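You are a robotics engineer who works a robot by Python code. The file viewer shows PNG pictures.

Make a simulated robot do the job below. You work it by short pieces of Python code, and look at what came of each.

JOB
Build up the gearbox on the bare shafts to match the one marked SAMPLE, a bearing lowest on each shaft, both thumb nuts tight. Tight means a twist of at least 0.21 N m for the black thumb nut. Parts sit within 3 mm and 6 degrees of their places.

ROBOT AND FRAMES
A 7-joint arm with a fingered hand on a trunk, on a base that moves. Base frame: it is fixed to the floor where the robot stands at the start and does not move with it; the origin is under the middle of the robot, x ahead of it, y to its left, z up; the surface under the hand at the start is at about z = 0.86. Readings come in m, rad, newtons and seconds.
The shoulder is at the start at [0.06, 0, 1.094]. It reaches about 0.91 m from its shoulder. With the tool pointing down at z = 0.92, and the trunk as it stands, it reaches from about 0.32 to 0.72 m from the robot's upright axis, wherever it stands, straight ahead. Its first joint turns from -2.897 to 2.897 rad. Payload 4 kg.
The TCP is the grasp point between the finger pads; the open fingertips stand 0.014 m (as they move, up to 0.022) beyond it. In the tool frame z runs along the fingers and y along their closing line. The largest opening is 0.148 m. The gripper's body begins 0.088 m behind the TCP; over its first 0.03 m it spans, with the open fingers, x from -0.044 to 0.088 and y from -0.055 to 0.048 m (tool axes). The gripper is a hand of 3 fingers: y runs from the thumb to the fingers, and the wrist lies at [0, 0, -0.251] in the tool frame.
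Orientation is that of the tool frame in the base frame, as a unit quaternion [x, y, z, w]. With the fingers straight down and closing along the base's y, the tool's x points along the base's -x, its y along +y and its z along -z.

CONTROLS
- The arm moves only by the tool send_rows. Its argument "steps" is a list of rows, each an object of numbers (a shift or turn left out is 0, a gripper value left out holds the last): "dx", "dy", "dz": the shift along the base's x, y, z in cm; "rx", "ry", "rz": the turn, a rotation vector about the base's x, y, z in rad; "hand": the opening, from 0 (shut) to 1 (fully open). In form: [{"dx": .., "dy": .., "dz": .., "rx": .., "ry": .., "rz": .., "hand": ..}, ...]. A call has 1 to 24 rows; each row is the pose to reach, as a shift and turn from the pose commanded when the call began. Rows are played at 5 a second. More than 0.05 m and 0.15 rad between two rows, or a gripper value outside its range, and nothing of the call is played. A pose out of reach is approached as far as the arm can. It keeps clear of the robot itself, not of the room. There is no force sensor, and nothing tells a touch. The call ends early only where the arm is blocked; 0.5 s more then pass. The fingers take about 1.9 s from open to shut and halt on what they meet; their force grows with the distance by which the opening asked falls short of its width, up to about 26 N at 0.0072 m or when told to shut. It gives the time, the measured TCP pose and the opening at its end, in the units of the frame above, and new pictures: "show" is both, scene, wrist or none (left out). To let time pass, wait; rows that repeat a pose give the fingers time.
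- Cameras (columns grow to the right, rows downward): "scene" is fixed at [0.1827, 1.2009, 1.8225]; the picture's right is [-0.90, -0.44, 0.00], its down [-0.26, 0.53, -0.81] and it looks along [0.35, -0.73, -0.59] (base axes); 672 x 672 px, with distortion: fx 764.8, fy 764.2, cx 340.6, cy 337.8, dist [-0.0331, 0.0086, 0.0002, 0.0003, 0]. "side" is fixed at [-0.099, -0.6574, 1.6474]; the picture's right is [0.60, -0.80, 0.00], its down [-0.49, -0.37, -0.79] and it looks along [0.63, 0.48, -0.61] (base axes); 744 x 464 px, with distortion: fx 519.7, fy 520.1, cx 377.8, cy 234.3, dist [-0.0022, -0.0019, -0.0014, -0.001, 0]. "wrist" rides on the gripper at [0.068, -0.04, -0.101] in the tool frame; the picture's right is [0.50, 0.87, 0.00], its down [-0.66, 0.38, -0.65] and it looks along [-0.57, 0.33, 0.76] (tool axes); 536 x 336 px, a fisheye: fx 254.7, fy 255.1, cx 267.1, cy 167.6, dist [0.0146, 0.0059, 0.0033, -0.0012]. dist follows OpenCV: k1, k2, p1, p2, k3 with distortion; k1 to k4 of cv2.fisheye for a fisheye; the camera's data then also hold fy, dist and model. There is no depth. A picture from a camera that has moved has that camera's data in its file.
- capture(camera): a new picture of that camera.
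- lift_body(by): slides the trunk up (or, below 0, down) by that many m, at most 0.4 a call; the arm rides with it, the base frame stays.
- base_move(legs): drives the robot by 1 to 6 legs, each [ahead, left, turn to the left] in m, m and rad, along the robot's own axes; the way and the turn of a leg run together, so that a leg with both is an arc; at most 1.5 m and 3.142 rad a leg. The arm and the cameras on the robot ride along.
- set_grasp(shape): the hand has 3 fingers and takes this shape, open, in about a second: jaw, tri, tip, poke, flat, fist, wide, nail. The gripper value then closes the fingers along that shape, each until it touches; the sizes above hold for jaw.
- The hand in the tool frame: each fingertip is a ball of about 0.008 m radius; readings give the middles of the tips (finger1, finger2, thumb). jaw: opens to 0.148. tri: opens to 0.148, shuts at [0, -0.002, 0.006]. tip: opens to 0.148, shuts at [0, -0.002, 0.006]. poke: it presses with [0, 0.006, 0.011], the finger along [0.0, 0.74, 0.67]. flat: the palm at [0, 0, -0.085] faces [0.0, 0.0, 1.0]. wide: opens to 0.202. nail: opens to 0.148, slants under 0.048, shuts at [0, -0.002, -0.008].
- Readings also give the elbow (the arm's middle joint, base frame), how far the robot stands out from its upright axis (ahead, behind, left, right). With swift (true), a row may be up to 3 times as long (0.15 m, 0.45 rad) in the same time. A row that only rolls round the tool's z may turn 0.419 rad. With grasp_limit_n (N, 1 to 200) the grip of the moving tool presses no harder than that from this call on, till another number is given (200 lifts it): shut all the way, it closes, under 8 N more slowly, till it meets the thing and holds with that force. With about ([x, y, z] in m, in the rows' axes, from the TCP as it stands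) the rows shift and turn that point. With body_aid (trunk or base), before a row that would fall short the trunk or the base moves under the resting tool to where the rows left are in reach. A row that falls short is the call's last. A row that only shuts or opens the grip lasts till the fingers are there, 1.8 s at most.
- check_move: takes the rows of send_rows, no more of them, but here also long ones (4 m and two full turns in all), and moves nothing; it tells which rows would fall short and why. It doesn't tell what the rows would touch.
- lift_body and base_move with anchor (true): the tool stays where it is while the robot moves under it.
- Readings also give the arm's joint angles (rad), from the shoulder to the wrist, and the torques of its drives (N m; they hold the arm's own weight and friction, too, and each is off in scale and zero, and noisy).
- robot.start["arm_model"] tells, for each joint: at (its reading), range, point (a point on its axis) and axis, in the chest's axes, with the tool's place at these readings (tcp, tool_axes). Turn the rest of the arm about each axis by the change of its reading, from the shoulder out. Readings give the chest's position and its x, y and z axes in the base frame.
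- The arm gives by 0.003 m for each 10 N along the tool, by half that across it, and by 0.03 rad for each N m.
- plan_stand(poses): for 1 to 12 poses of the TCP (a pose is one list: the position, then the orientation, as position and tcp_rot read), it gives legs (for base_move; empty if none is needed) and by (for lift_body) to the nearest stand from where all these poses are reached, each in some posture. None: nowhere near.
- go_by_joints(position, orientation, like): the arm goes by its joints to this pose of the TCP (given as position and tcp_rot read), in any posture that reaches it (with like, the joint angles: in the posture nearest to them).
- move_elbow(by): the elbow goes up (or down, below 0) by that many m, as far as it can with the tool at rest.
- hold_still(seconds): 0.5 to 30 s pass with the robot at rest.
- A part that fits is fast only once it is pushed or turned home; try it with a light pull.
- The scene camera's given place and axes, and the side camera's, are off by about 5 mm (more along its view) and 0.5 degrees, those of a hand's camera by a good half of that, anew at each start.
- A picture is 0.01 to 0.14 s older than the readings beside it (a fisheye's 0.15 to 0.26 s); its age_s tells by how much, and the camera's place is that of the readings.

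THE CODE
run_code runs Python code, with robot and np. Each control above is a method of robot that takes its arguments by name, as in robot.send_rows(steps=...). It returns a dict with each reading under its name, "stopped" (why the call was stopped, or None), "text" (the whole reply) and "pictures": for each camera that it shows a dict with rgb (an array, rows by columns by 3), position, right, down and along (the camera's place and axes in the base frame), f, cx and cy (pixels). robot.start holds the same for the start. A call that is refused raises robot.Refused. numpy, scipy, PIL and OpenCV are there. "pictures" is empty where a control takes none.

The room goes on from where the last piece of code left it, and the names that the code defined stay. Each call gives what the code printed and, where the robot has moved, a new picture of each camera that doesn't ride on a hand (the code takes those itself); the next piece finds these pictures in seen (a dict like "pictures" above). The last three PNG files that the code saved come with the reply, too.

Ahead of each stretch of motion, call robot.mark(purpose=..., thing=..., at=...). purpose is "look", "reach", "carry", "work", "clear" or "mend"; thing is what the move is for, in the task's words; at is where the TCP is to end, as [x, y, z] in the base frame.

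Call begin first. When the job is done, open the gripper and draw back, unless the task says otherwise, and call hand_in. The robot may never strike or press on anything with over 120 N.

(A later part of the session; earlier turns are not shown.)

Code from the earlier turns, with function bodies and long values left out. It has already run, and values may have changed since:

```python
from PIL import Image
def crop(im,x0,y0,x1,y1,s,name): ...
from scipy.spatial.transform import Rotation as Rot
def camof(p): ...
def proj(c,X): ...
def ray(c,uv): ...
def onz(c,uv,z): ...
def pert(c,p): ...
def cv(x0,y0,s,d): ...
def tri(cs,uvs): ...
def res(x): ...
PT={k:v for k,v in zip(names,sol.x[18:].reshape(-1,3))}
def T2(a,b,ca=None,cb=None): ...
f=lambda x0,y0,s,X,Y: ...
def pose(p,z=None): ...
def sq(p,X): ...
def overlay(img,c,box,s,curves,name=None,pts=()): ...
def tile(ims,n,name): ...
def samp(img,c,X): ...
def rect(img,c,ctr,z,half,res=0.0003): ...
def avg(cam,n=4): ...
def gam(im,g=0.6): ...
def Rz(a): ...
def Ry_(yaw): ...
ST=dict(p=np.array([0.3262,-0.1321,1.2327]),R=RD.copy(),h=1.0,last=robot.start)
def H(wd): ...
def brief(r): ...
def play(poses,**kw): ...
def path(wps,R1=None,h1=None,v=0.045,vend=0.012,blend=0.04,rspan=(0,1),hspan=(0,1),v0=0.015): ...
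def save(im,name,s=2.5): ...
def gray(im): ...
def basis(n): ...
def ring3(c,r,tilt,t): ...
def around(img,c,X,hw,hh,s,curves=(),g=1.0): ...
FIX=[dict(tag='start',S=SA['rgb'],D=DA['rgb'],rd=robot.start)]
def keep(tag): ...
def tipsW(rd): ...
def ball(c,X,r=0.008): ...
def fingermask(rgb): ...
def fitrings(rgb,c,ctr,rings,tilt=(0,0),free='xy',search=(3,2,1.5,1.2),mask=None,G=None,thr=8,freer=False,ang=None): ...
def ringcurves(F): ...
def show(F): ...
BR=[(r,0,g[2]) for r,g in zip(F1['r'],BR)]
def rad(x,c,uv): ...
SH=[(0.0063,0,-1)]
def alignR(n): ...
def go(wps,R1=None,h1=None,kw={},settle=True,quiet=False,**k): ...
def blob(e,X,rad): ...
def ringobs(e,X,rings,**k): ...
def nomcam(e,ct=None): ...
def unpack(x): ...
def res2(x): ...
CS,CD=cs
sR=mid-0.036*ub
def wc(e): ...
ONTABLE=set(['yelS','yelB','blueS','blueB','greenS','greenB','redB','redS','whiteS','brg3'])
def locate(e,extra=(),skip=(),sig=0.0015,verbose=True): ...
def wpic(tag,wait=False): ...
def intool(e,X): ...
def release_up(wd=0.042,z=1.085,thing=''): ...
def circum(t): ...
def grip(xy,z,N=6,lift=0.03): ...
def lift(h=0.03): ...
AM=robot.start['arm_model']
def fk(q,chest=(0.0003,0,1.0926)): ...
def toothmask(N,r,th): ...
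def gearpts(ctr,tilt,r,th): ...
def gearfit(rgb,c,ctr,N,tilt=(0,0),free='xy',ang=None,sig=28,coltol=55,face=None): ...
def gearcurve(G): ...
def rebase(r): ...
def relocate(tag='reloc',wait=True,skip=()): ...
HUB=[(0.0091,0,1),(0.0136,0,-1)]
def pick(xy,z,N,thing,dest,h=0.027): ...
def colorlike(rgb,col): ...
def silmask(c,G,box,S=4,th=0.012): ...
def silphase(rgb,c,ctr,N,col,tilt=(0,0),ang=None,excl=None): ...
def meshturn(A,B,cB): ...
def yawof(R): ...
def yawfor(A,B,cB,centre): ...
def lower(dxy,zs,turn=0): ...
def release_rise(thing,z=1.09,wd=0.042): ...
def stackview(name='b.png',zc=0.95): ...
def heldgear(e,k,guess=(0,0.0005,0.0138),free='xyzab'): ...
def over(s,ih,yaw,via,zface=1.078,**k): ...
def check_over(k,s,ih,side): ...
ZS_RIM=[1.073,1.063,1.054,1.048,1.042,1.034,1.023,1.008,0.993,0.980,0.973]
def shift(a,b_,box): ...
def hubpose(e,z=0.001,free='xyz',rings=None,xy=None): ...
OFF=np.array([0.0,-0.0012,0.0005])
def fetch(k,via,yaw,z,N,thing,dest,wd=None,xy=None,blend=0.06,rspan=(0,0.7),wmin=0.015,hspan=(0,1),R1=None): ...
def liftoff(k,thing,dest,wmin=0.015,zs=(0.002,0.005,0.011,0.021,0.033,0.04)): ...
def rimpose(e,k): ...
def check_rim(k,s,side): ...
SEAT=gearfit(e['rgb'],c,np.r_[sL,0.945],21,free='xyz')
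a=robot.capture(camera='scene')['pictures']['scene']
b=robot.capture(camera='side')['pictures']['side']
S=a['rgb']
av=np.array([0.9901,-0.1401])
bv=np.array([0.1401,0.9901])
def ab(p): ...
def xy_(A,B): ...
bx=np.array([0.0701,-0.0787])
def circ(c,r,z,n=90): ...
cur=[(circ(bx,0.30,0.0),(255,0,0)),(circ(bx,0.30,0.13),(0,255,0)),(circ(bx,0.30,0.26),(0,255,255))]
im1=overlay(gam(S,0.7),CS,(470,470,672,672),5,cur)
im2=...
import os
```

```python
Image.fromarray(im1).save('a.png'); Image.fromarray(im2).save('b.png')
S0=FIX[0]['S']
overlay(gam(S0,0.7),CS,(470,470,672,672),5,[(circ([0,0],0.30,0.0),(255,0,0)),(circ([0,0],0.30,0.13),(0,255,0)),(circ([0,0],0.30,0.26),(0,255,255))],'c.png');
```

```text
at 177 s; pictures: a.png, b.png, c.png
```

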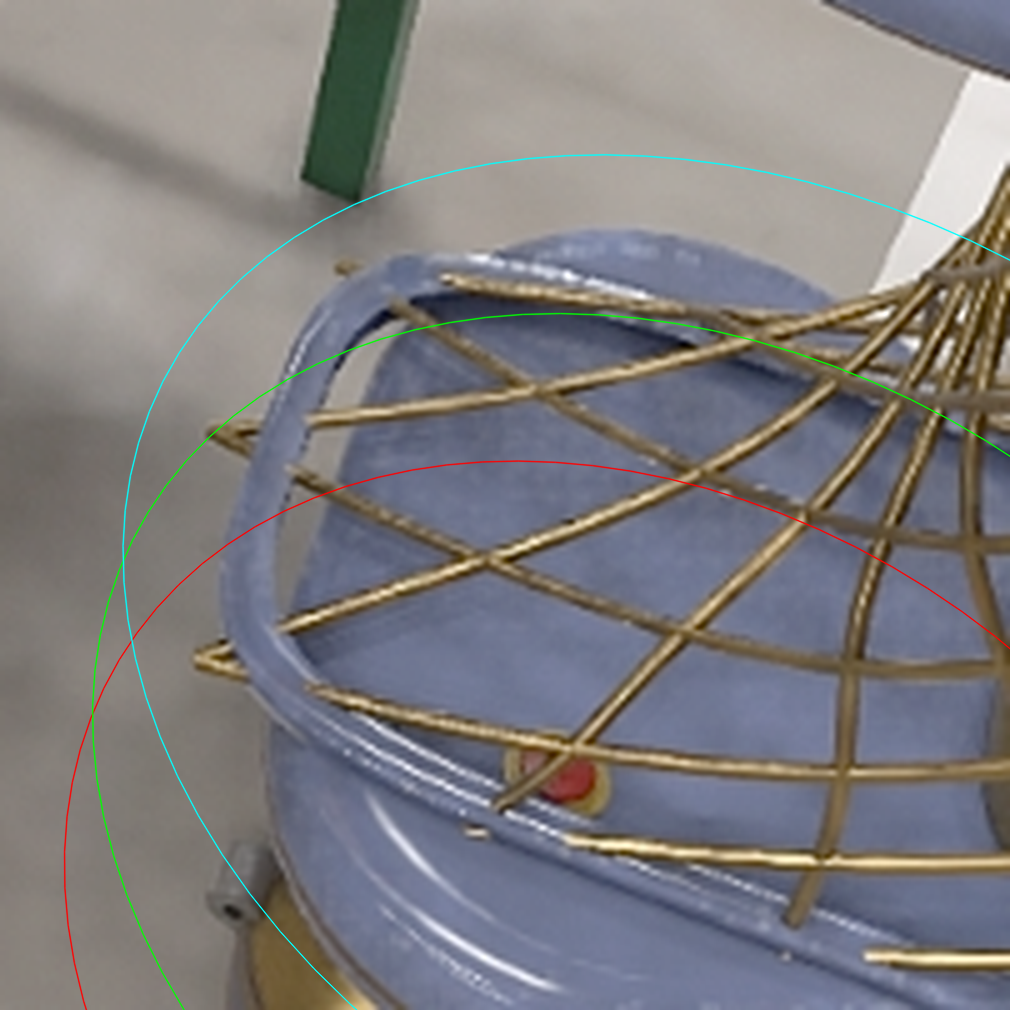

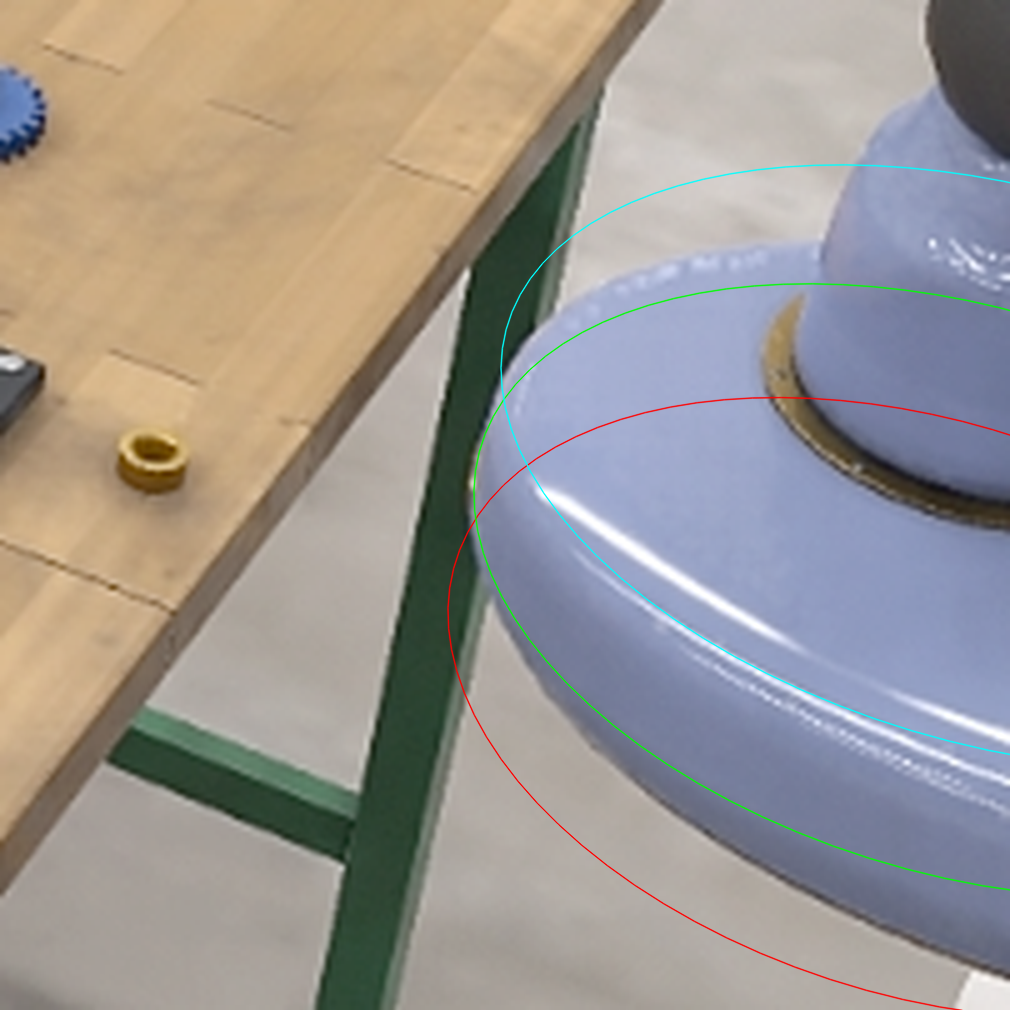

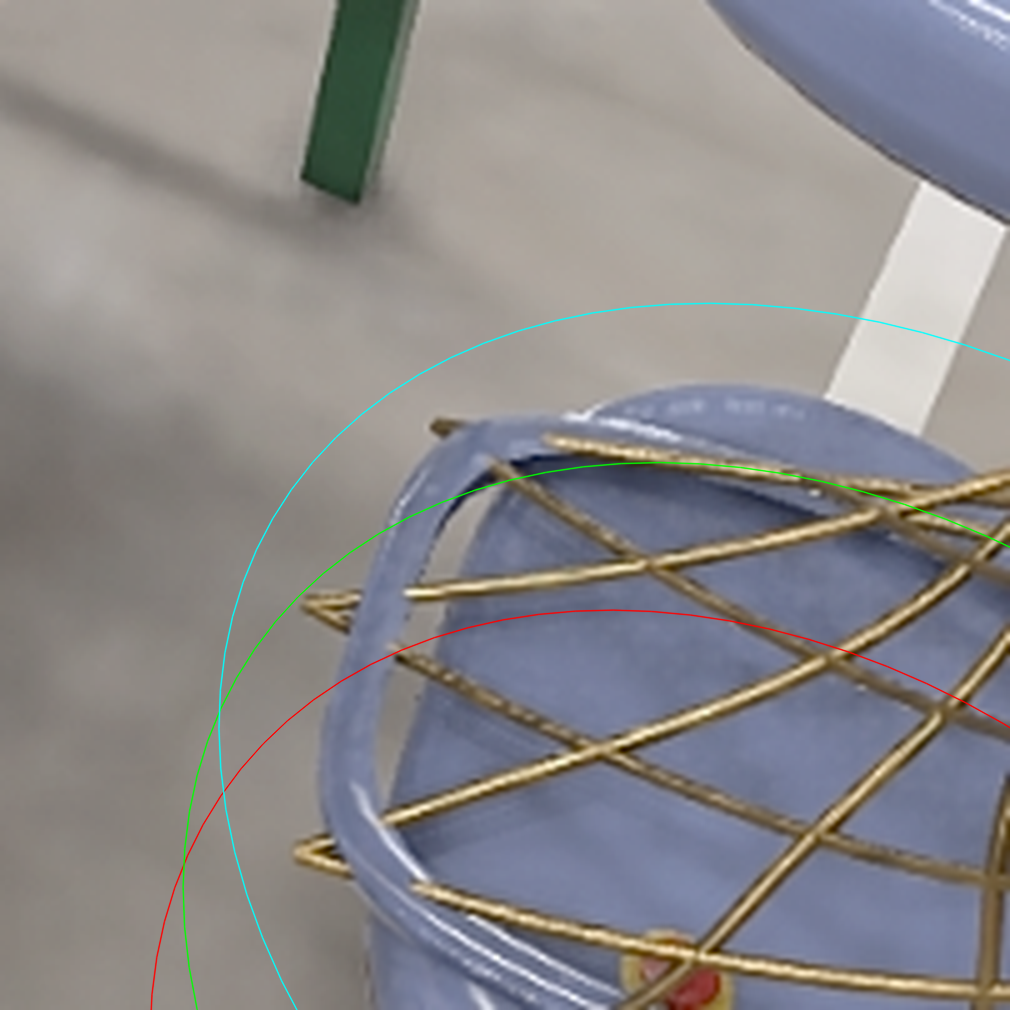

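```python
for nm,uv,zs in [('roller',(470+208/5,470+895/5),(0.06,0.09,0.12,0.15)),('fenderL',(470+268/5,470+770/5),(0.12,0.18,0.22)),('fenderR top',(470+610/5,470+232/5),(0.18,0.22,0.26)),('ring FL',(470+222/5,470+600/5),(0.26,0.3,0.35)),('ring FR',(470+390/5,470+262/5),(0.26,0.3,0.35)),('wire',(470+195/5,470+660/5),(0.26,0.3,0.35)),('wire',(470+207/5,470+433/5),(0.26,0.3,0.35)),('hub',(470+330/5,470+1005/5),(0.07,0.1))]:
    print(nm,[(z,(np.ravel(onz(CS,np.array(uv),z))[:2]-bx).round(3)) for z in zs])
for uv in [(470+302/5,470+180/5),(470+357/5,470+203/5),(470+375/5,470+180/5)]: print('leg foot',ab(np.ravel(onz(CS,np.array(uv),0.0))).round(3))
# table corners
for uv in [(15.5,494.5),(614,266.5),(290,672),(330,650)]: print('corner',ab(np.ravel(onz(CS,np.array(uv),0.8617))).round(3))
# far-left leg edges
for uv in [(190/4,470+225/4),(245/4,470+265/4),(358/4,470+338/4),(395/4,470+805/4),(447/4,470+805/4),(497/4,470+805/4)]:
    r_=ray(CS,np.array(uv)); r_=np.ravel(r_); o=CS['t']; 
    print(uv,[(B,(lambda t:(ab(o+t*r_)[0].round(3),(o+t*r_)[2].round(2)))((B-ab(o)[1])/ab(r_)[1])) for B in (0.72,0.74,0.76)])
overlay(gam(S,0.55),CS,(490,590,600,672),9,[],'a.png');
```

```text
roller [(0.06, array([0.208, 0.116])), (0.09, array([0.207, 0.136])), (0.12, array([0.205, 0.155])), (0.15, array([0.203, 0.175]))]
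fenderL [(0.12, array([0.197, 0.075])), (0.18, array([0.194, 0.118])), (0.22, array([0.192, 0.146]))]
fenderR top [(0.18, array([ 0.113, -0.294])), (0.22, array([ 0.113, -0.255])), (0.26, array([ 0.113, -0.217]))]
ring FL [(0.26, array([0.235, 0.094])), (0.3, array([0.232, 0.124])), (0.35, array([0.228, 0.162]))]
ring FR [(0.26, array([ 0.213, -0.147])), (0.3, array([ 0.21, -0.11])), (0.35, array([ 0.207, -0.064]))]
wire [(0.26, array([0.237, 0.132])), (0.3, array([0.234, 0.161])), (0.35, array([0.23 , 0.198]))]
wire [(0.26, array([0.269, 0.001])), (0.3, array([0.265, 0.034])), (0.35, array([0.26 , 0.075]))]
hub [(0.07, array([0.137, 0.154])), (0.1, array([0.137, 0.173]))]
leg foot [ 0.432 -0.448]
leg foot [ 0.396 -0.449]
leg foot [ 0.394 -0.473]
corner [0.955 0.797]
corner [ 0.366 -0.495]
corner [0.385 0.79 ]
corner [0.359 0.734]
(47.5, 526.25) [(0.72, (np.float64(1.045), np.float64(0.65))), (0.74, (np.float64(1.003), np.float64(0.69))), (0.76, (np.float64(0.961), np.float64(0.74)))]
(61.25, 536.25) [(0.72, (np.float64(1.005), np.float64(0.64))), (0.74, (np.float64(0.965), np.float64(0.69))), (0.76, (np.float64(0.924), np.float64(0.74)))]
(89.5, 554.5) [(0.72, (np.float64(0.923), np.float64(0.65))), (0.74, (np.float64(0.886), np.float64(0.7))), (0.76, (np.float64(0.849), np.float64(0.74)))]
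(98.75, 671.25) [(0.72, (np.float64(1.045), np.float64(0.13))), (0.74, (np.float64(1.003), np.float64(0.2))), (0.76, (np.float64(0.961), np.float64(0.26)))]
(111.75, 671.25) [(0.72, (np.float64(0.985), np.float64(0.19))), (0.74, (np.float64(0.945), np.float64(0.25))), (0.76, (np.float64(0.906), np.float64(0.32)))]
(124.25, 671.25) [(0.72, (np.float64(0.931), np.float64(0.24))), (0.74, (np.float64(0.893), np.float64(0.3))), (0.76, (np.float64(0.856), np.float64(0.37)))]
at 177 s; pictures: a.png
```

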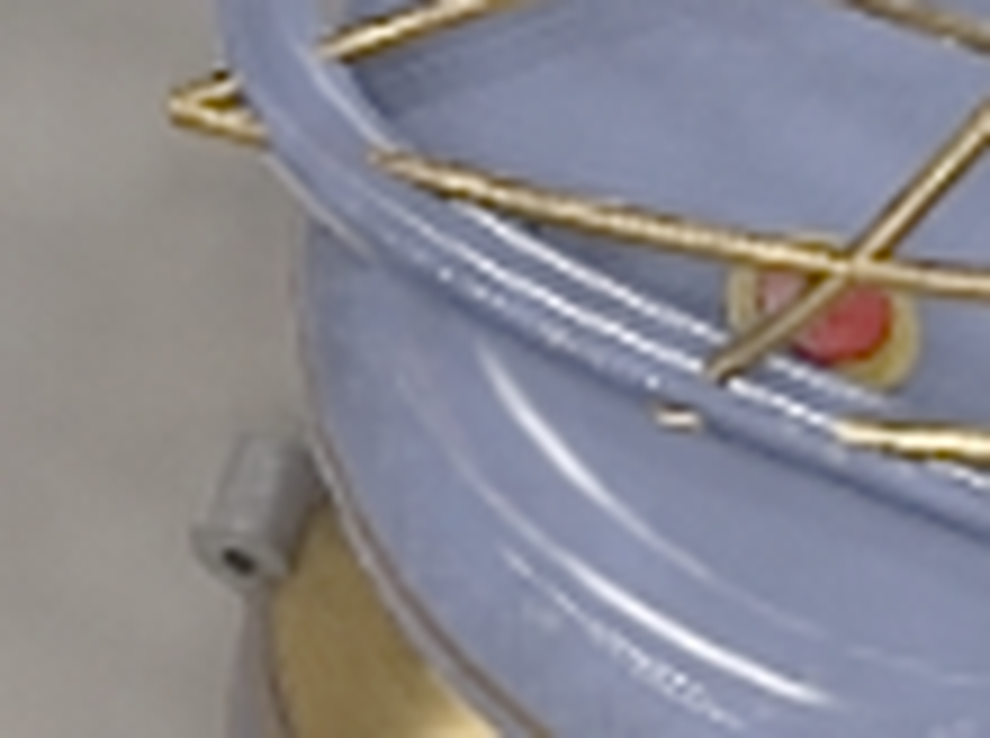

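```python
print([ (np.round(r_,3)) for r_ in AM['range']])
tgt=xy_(0.183,0.45); d=tgt-np.array(ST['last']['chest position'][:2]); print(tgt,d)
robot.mark(purpose='reach',thing='big green gear',at=[0.945,0.460,0.875])
r=robot.lift_body(by=0.06); print(r['text']); rebase(r)
```

```text
[array([-2.862,  2.862]), array([-1.466,  2.059]), array([-2.566,  2.566]), array([0.035, 2.566]), array([-2.862,  2.862]), array([-2.007,  2.007]), array([-3.002,  3.002])]
[0.2442 0.4199] [0.1741 0.4986]
t: 178.6
position: [0.5589, 0.1269, 1.15]
tcp_rot: [0.497, 0.867, 0.002, 0.001]
gripper_width: 0.0811
shape: jaw
fingertips: [[0.0423, 0.025, 0.0053], [-0.0419, 0.0252, 0.0053], [0.0003, -0.0493, 0.0057]]
joint angles: [-0.267, 0.37, 0.243, 1.489, -0.091, 1.286, -0.01]
joint torques: [0.18, -13.54, 0.76, -7.08, 0.02, 0.06, 0.03]
elbow: [0.2776, -0.0293, 1.4574]
trunk travel left (down, up): [-0.589, 0.001]
robot x, y, heading: [0.0731, -0.0773, -0.001]
stands out: [0.562, 0.343, 0.322, 0.319]
chest position: [0.0699, -0.0791, 1.1537]
chest axes: [[1.0, 0.0, -0.0001], [0.0, 1.0, -0.0002], [0.0001, 0.0002, 1.0]]
at 179 s; pictures: scene, side
```

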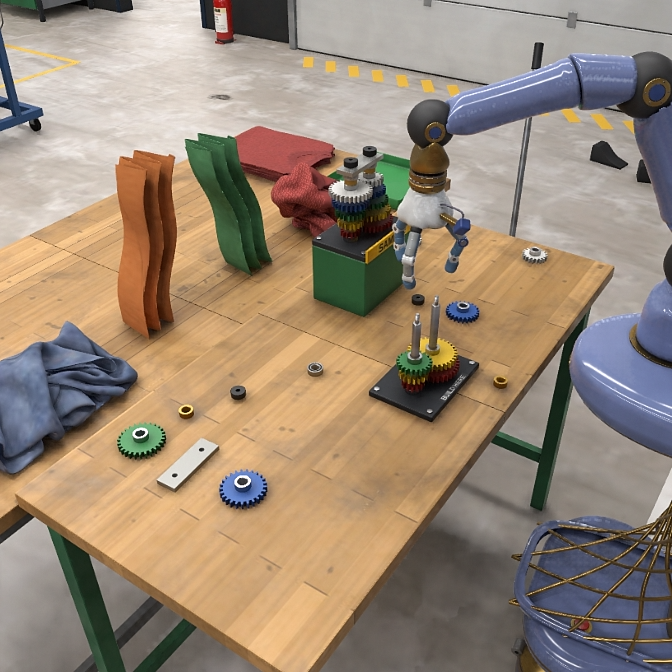

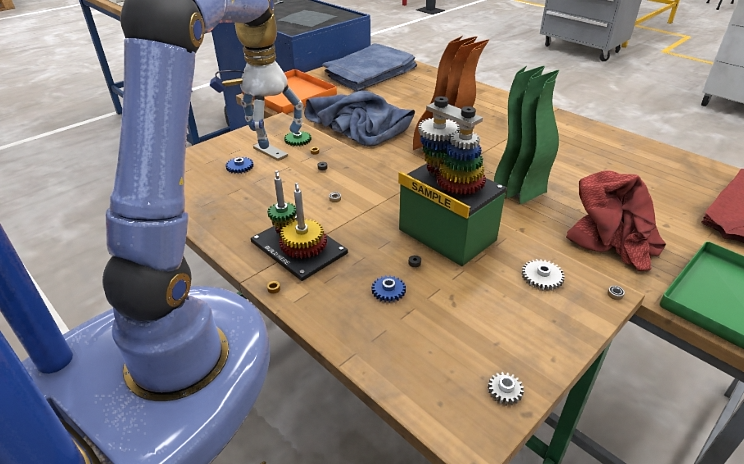

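```python
print(ST['p'])
r=robot.base_move(legs=[[0.174,0.499,0.0]]); print(r['text']); rebase(r); print(ST['p'],yawof(ST['R']),ab(np.array(r['chest position'])))
```

```text
[0.5582 0.1264 1.1491]
t: 182.0
position: [0.7321, 0.6282, 1.1507]
tcp_rot: [0.498, 0.867, 0.002, 0.001]
gripper_width: 0.0811
shape: jaw
fingertips: [[0.0423, 0.025, 0.0053], [-0.0419, 0.0252, 0.0053], [0.0003, -0.0493, 0.0057]]
joint angles: [-0.267, 0.37, 0.243, 1.489, -0.091, 1.288, -0.01]
joint torques: [-0.31, -12.93, 0.57, -7.08, -0.12, 0.08, 0.04]
elbow: [0.4479, 0.4701, 1.4536]
trunk travel left (down, up): [-0.589, 0.001]
robot x, y, heading: [0.2435, 0.4258, -0.002]
stands out: [0.562, 0.328, 0.322, 0.305]
chest position: [0.2438, 0.4228, 1.153]
chest axes: [[1.0, -0.0015, -0.0002], [0.0015, 1.0, -0.0005], [0.0002, 0.0005, 1.0]]
[0.7324 0.6276 1.1484] -60.08594360481195 [0.1822 0.4528]
at 182 s; pictures: scene, side
```

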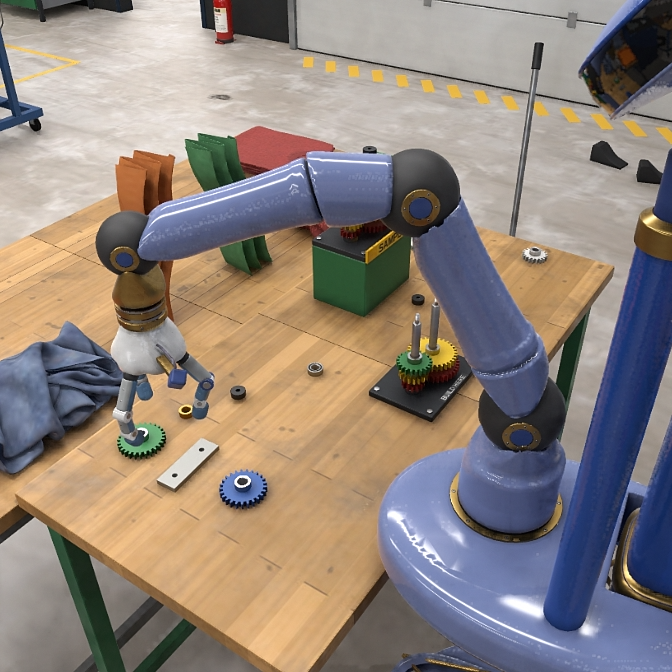

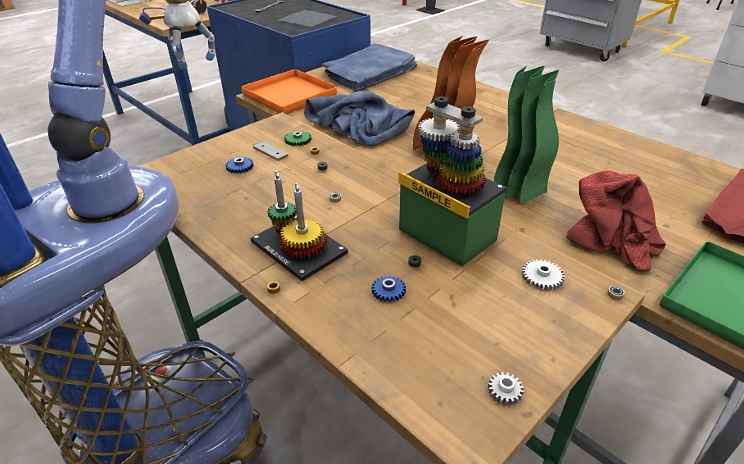

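```python
ST['p'][2]=1.150
e=wpic('left_stand'); c=locate(e); save(e['rgb'],'a.png',2.5)
def chk(poses):
    rows=[]
    for p,R in poses:
        d=(np.array(p)-ST['p'])*100; rv=Rot.from_matrix(R@ST['R'].T).as_rotvec()
        rows.append(dict(dx=float(d[0]),dy=float(d[1]),dz=float(d[2]),rx=float(rv[0]),ry=float(rv[1]),rz=float(rv[2])))
    r=robot.check_move(steps=rows); print(r['text']); return r
g=PT['greenB']
chk([([g[0],g[1],0.975],Ry_(-18)),([g[0],g[1],0.8745],Ry_(-18)),([g[0],g[1],0.93],Ry_(-18)),([0.68,0.2,1.095],Ry_(-18)),([*sR,1.09],Ry_(-18)),([*sR,0.973],Ry_(-18))]);
```

```text
loc dpos mm [ 0.3 -3.3  0.3] drot [ 0.0027 -0.0015  0.0051] {'sFL': 0.2, 'sNL': 0.1, 'blueB': 0.2, 'greenB': 0.1}
every row is in reach
fingertips at the last pose, as now bent (base frame): [[0.516, 0.092, 0.968], [0.596, 0.067, 0.969], [0.534, 0.009, 0.969]]
at 182 s; pictures: scene, side, a.png
```

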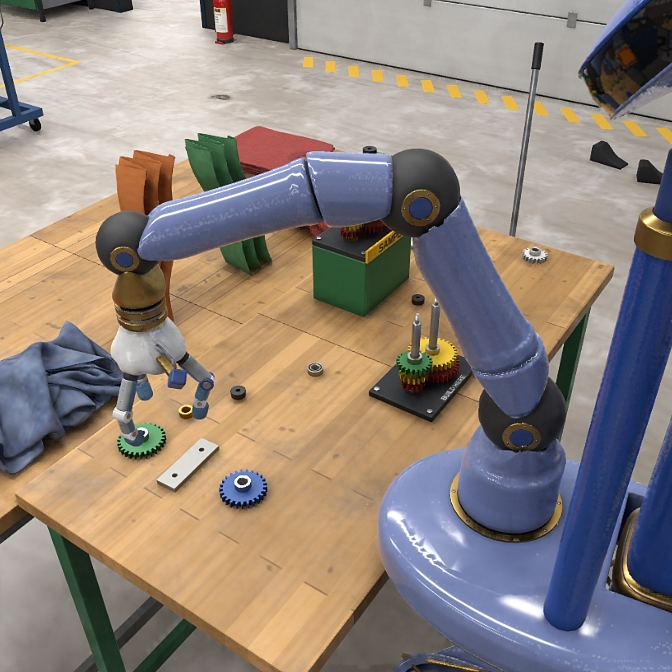

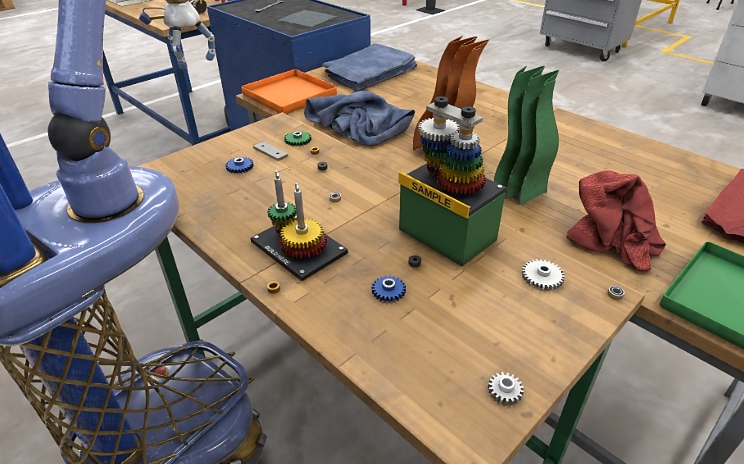

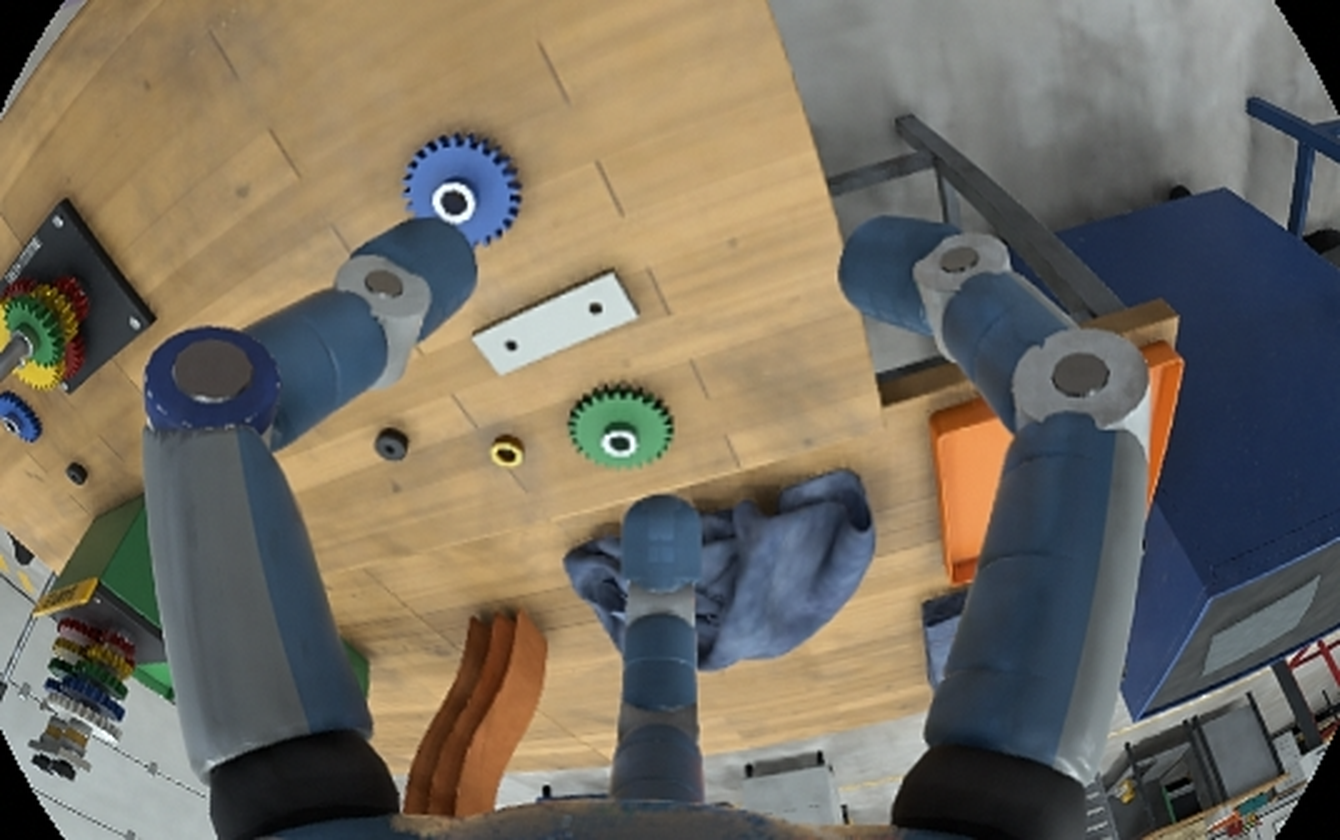

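```python
OFF[:]=[0.0003,-0.0025,0.0003]
g=PT['greenB']; xy=g[:2]-OFF[:2]
robot.mark(purpose='reach',thing='big green gear',at=[float(xy[0]),float(xy[1]),0.875])
go([[xy[0],xy[1],0.99],[xy[0],xy[1],0.915]],Ry_(-18),H(0.099),blend=0.06,rspan=(0,0.75),v0=0.02,vend=0.012,settle=False)
e=wpic('greenB_above',True); brief(ST['last']); c=locate(e)
F=fitrings(e['rgb'],c,PT['greenB'],HUB,free='xyz',mask=fingermask(e['rgb'])); ih=intool(e,F['c']); print('hub',F['c'],F['med'],F['n'],'in tool',ih*1000,'cmd-frame pos',ST['p']+ST['R']@ih)
G=gearfit(e['rgb'],c,F['c']-[0,0,0.012],27,free='xyz'); show(G); ihf=intool(e,G['c']); print('face cmd-frame',ST['p']+ST['R']@ihf)
overlay(e['rgb'],c,(0,0,536,336),2.5,[gearcurve(G)]+ringcurves(F),'a.png');
```

```text
t 184.6 pos [0.9455, 0.4617, 0.9164] err mm [ 0.4 -1.2  1.4] rot err [0.004 0.001 0.005] w 0.0961 stopped None
   tips [[0.0498, 0.0289, 0.0063], [-0.0498, 0.029, 0.0058], [0.0002, -0.0567, 0.0047]] q [0.028, 1.211, 0.267, 0.719, -0.26, 1.236, -1.107] tq [-0.15, -21.31, 1.06, -6.66, -0.06, -0.05, 0.07] chest [0.2434, 0.421, 1.1535]
t 185.1 pos [0.9456, 0.4617, 0.9165] err mm [ 0.5 -1.2  1.5] rot err [ 0.006 -0.001  0.005] w 0.0961 stopped None
   tips [[0.0498, 0.0289, 0.0063], [-0.0498, 0.029, 0.0058], [0.0002, -0.0567, 0.0047]] q [0.028, 1.21, 0.267, 0.721, -0.26, 1.234, -1.107] tq [-0.23, -21.15, 1.45, -6.65, -0.05, -0.01, 0.06] chest [0.2435, 0.421, 1.1535]
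loc dpos mm [-1.2 -1.4 -1. ] drot [-0.0012  0.0013 -0.0006] {'greenB': 0.0}
hub [0.9461 0.4606 0.8839] 0.19173941682652548 216 in tool [-2.496   0.0671 29.9658] cmd-frame pos [0.9475 0.4622 0.885 ]
{'c': array([0.9461, 0.4605, 0.8721]), 'tilt': array([0., 0.]), 'ph': np.float64(0.0799), 'N': np.int64(27), 'score': np.float64(0.9013), 'frac': np.float64(1.0)}
face cmd-frame [0.9475 0.4622 0.8732]
at 185 s; pictures: scene, side, a.png
```

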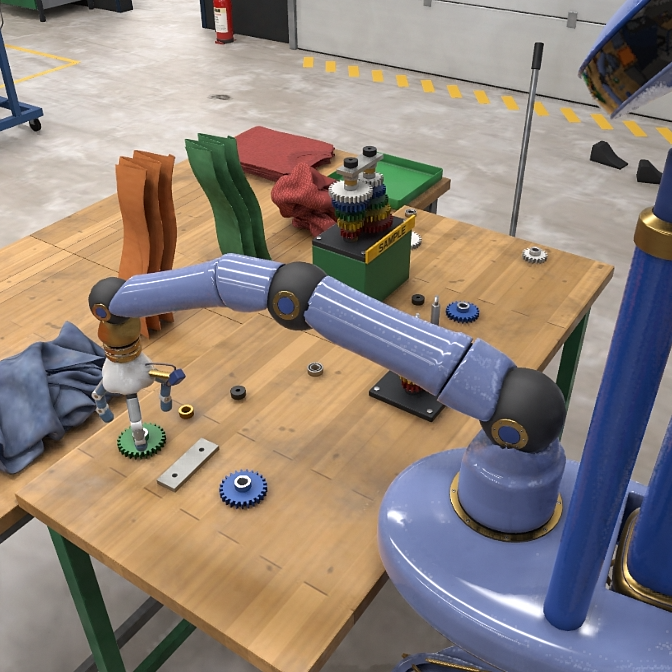

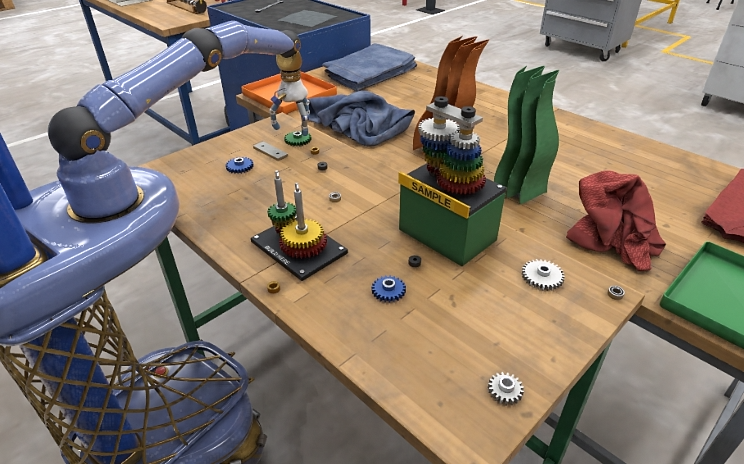

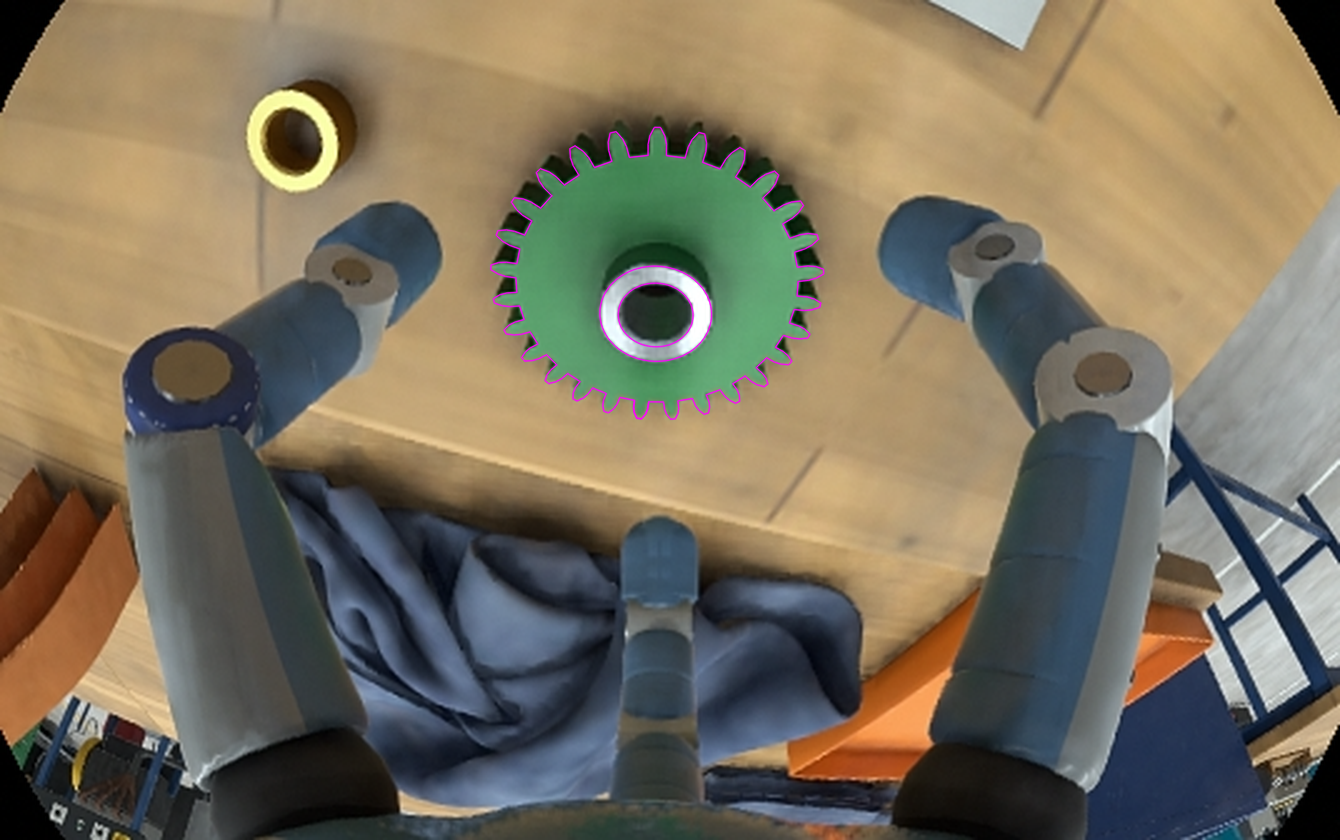

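```python
def down_grip(xy,z,k,N=200,R1=None,wmin=0.015):
    ps=path([[xy[0],xy[1],ST['p'][2]-0.012],[xy[0],xy[1],z]],R1,None,blend=0.01,v0=0.012,vend=0.007,rspan=(0,0.5))
    l=ps[-1]; r=play(ps+[(l[0],l[1],None),(l[0],l[1],0.0)]+[(l[0],l[1],None)]*3,grasp_limit_n=N); brief(r)
    if r['gripper_width']<wmin: raise RuntimeError('missed')
    ONTABLE.discard(k); return wpic(k+'_grip')
Gtab=G
e=down_grip([0.9473,0.4622],0.8745,'greenB',R1=Ry_(-18.7),wmin=0.06)
e=liftoff('greenB','big green gear',[sR[0],sR[1],0.973],wmin=0.06)
F,G,ihf=rimpose(e,'greenB'); overlay(e['rgb'],wc(e),(0,0,536,336),2.5,[gearcurve(G)]+ringcurves(F),'a.png');
```

```text
t 188.4 pos [0.9482, 0.4623, 0.8752] err mm [0.9 0.1 0.7] rot err [0.005 0.003 0.009] w 0.0749 stopped None
   tips [[0.0385, 0.0225, 0.0065], [-0.0388, 0.0221, 0.0048], [-0.001, -0.0438, 0.0053]] q [0.023, 1.29, 0.26, 0.686, -0.262, 1.189, -1.101] tq [-0.68, -22.18, 1.35, -7.54, -0.13, -0.09, -0.02] chest [0.2436, 0.421, 1.1535]
t 190.1 pos [0.9474, 0.4616, 0.9155] err mm [ 0.1 -0.6  1. ] rot err [0.003 0.004 0.009] w 0.0754 stopped None
   tips [[0.0385, 0.0225, 0.0065], [-0.0401, 0.0227, 0.0057], [-0.001, -0.0438, 0.0053]] q [0.024, 1.22, 0.264, 0.7, -0.255, 1.244, -1.103] tq [-0.5, -23.44, 1.37, -8.31, -0.04, 0.08, 0.02] chest [0.2436, 0.4218, 1.1539]
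circum (array([-0.0009,  0.001 ]), np.float64(0.04483037006352222))
top in hand mm [  0.2   0.2 -10.8] tilt [0. 0.] med 0.24 n 203
{'c': array([0.9473, 0.4624, 0.9132]), 'tilt': array([0.0004, 0.0099]), 'ph': np.float64(0.081), 'N': np.int64(27), 'score': np.float64(0.8735), 'frac': np.float64(1.0)}
inhand [0.0001 0.0002 0.0013]
at 190 s; pictures: scene, side, a.png
```

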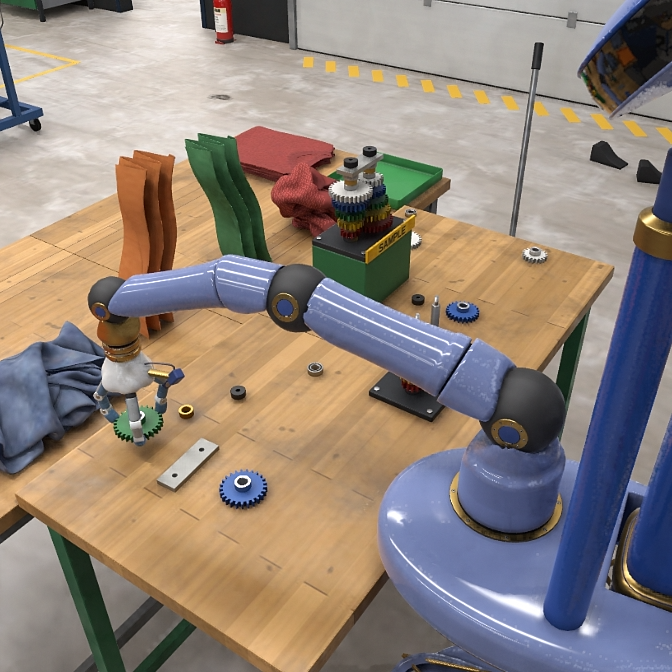

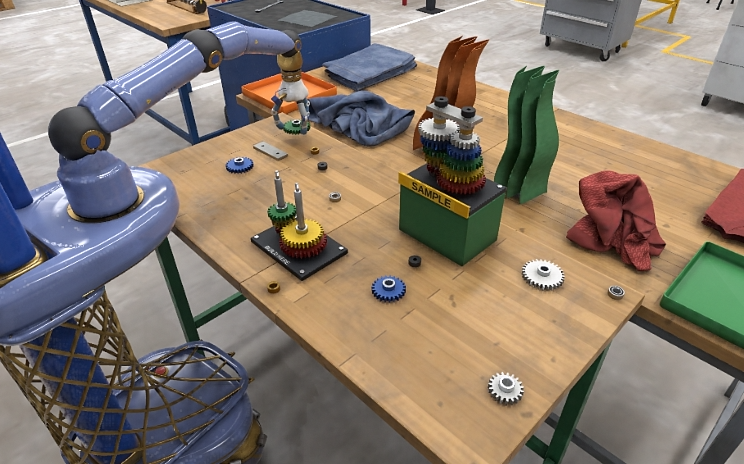

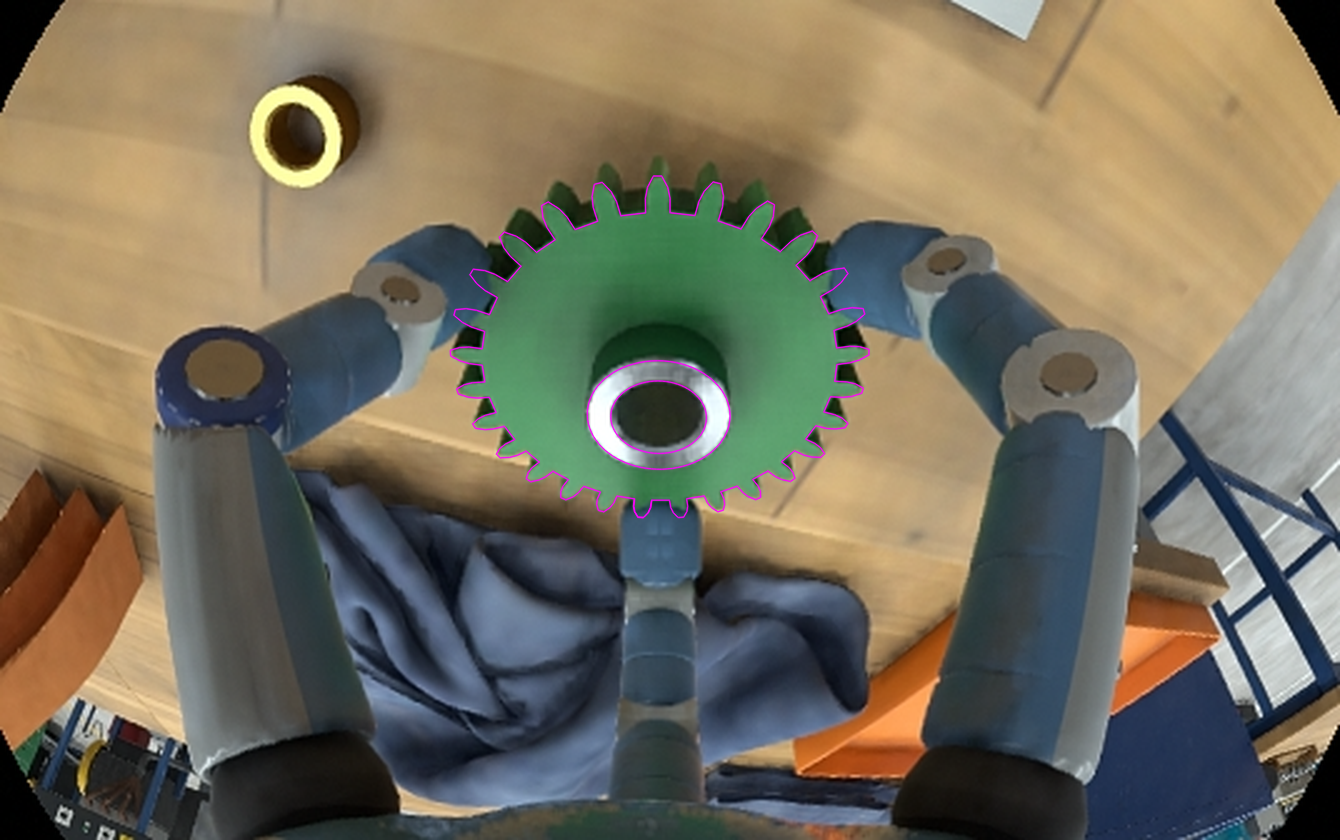

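```python
OFF[:]=[-0.0003,-0.0015,0.0]
yw=yawfor(SEAT,G,sR,-20); print(yw)
p=ST['p']
over(sR,ihf,yw,[[p[0]-0.03,p[1]-0.03,0.99],[0.70,0.21,1.095]],zface=1.075,v=0.038,v0=0.011,vend=0.011)
e,c,G,ihf,d=check_rim('greenB',sR,'R'); print('turn deg',np.degrees(meshturn(SEAT,G,sR)))
```

```text
-22.633848715581287
t 194.4 pos [0.548, 0.0568, 1.0767] err mm [-1.   0.   0.4] rot err [ 0.012 -0.     0.007] w 0.075 stopped None
   tips [[0.0385, 0.0223, 0.0061], [-0.039, 0.0216, 0.0044], [-0.001, -0.0438, 0.0053]] q [1.072, 0.332, 0.11, 1.77, -0.031, 1.051, -2.136] tq [-0.55, -14.81, 0.39, -8.27, -0.12, -0.01, 0.06] chest [0.2431, 0.4214, 1.1539]
0.075 [[0.0385, 0.0223, 0.0061], [-0.039, 0.0216, 0.0044], [-0.001, -0.0438, 0.0053]]
loc dpos mm [-0.2 -1.7  0.4] drot [ 0.0109 -0.0005  0.0065] {'sFR': 0.1, 'sNL': 0.1, 'shL': 0.2, 'stL': 0.2, 'blueB': 0.1, 'blueS': 0.1}
top in hand mm [ -0.1  -0.6 -10.6] tilt [0. 0.] med 0.2 n 185
{'c': array([0.5488, 0.056 , 1.0753]), 'tilt': array([0.0042, 0.0024]), 'ph': np.float64(0.014), 'N': np.int64(27), 'score': np.float64(0.8635), 'frac': np.float64(1.0)}
inhand [-0.0003 -0.0007  0.0015]
offset mm [0.1 0.5]
turn deg -0.09713182384109824
at 195 s; pictures: scene, side, a.png
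```

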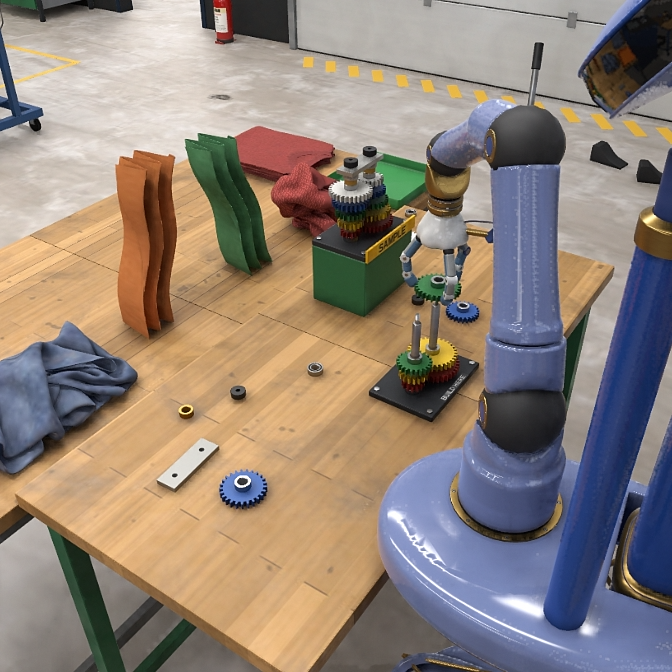

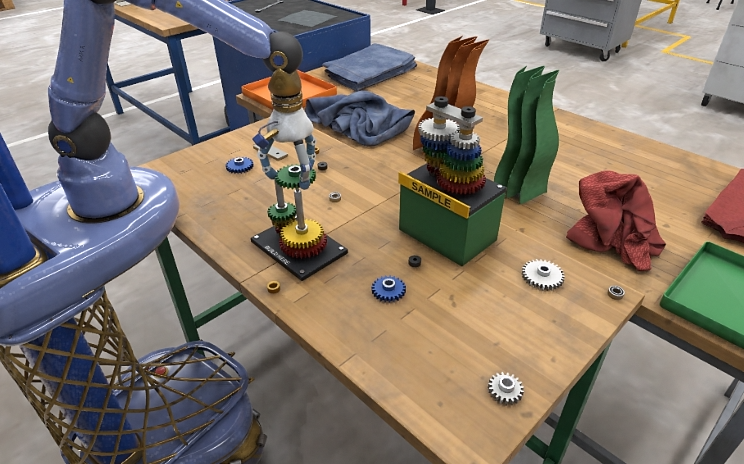

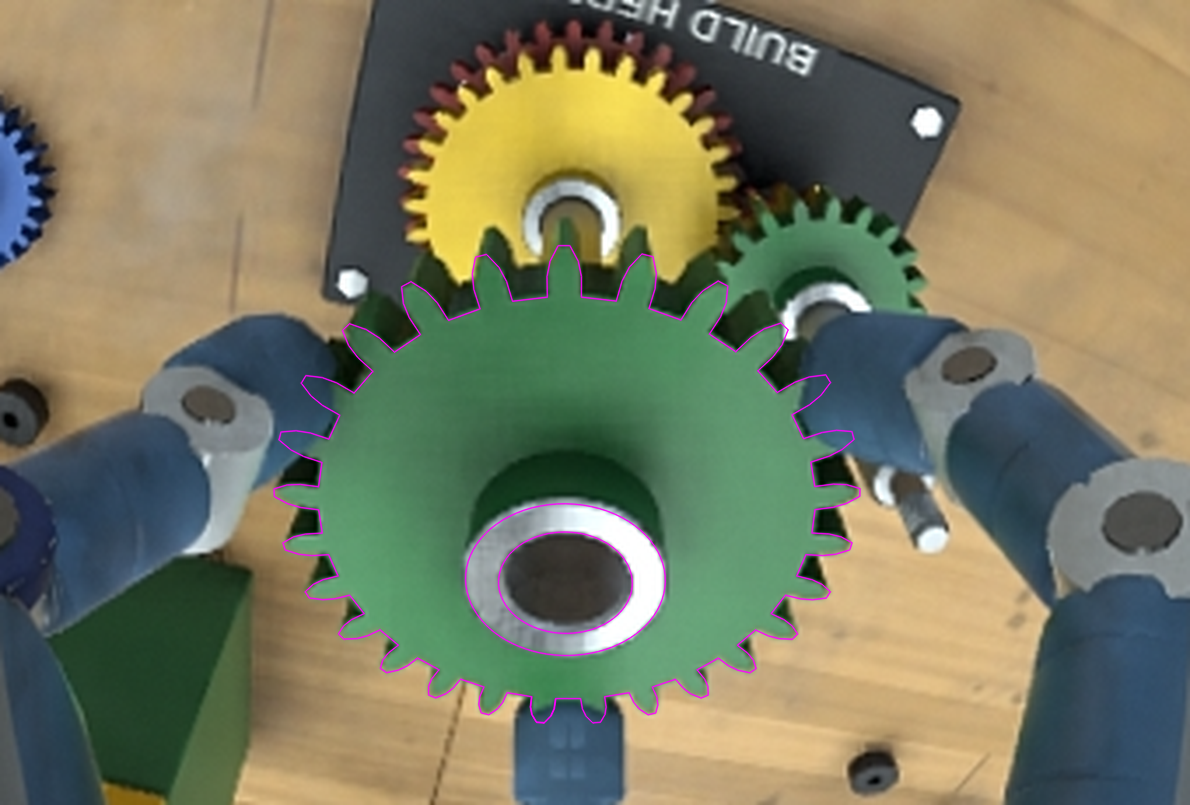

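```python
print(ST['p'])
lower(-d,ZS_RIM[1:],turn=meshturn(SEAT,G,sR))
e=wpic('greenB_low',True); c=locate(e,skip=('stR','shR')); G2,ihf=heldgear(e,'greenB',ihf); print('turn deg',np.degrees(meshturn(SEAT,G2,sR)))
A2=gearfit(e['rgb'],c,SEAT['c'],21,free='xy'); show(A2)
overlay(e['rgb'],c,(100,0,470,230),3.5,[gearcurve(G2),(gearcurve(SEAT),(0,255,255))],'a.png');
```

```text
[0.549  0.0568 1.0763]
t 197.4 pos [0.5491, 0.0564, 0.9747] err mm [0.2 0.1 1.7] rot err [ 0.012 -0.     0.008] w 0.0743 stopped None
   tips [[0.0385, 0.0223, 0.0061], [-0.039, 0.0216, 0.0044], [-0.001, -0.0438, 0.0053]] q [1.059, 0.496, 0.096, 1.883, -0.054, 0.773, -2.121] tq [1.05, -15.07, -0.72, -6.95, -0.5, -0.21, 0.07] chest [0.2432, 0.4217, 1.1539]
loc dpos mm [ 1.1 -6.4 -0.7] drot [0.0176 0.0025 0.0135] {'sFL': 6.8, 'sNL': 2.9, 'stL': 0.1, 'blueB': 0.1, 'blueS': 0.1, 'brg3': 1.6}
{'c': array([0.5492, 0.0519, 0.9707]), 'tilt': array([ 0.0092, -0.0056]), 'ph': np.float64(0.0235), 'N': np.int64(27), 'score': np.float64(0.8607), 'frac': np.float64(0.591)}
inhand [ 0.0001 -0.0009  0.0015]
turn deg -0.6433561562107689
{'c': array([0.5604, 0.1262, 0.9464]), 'tilt': array([0., 0.]), 'ph': np.float64(0.2113), 'N': np.int64(21), 'score': np.float64(0.2246), 'frac': np.float64(0.4087)}
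at 198 s; pictures: scene, side, a.png
```

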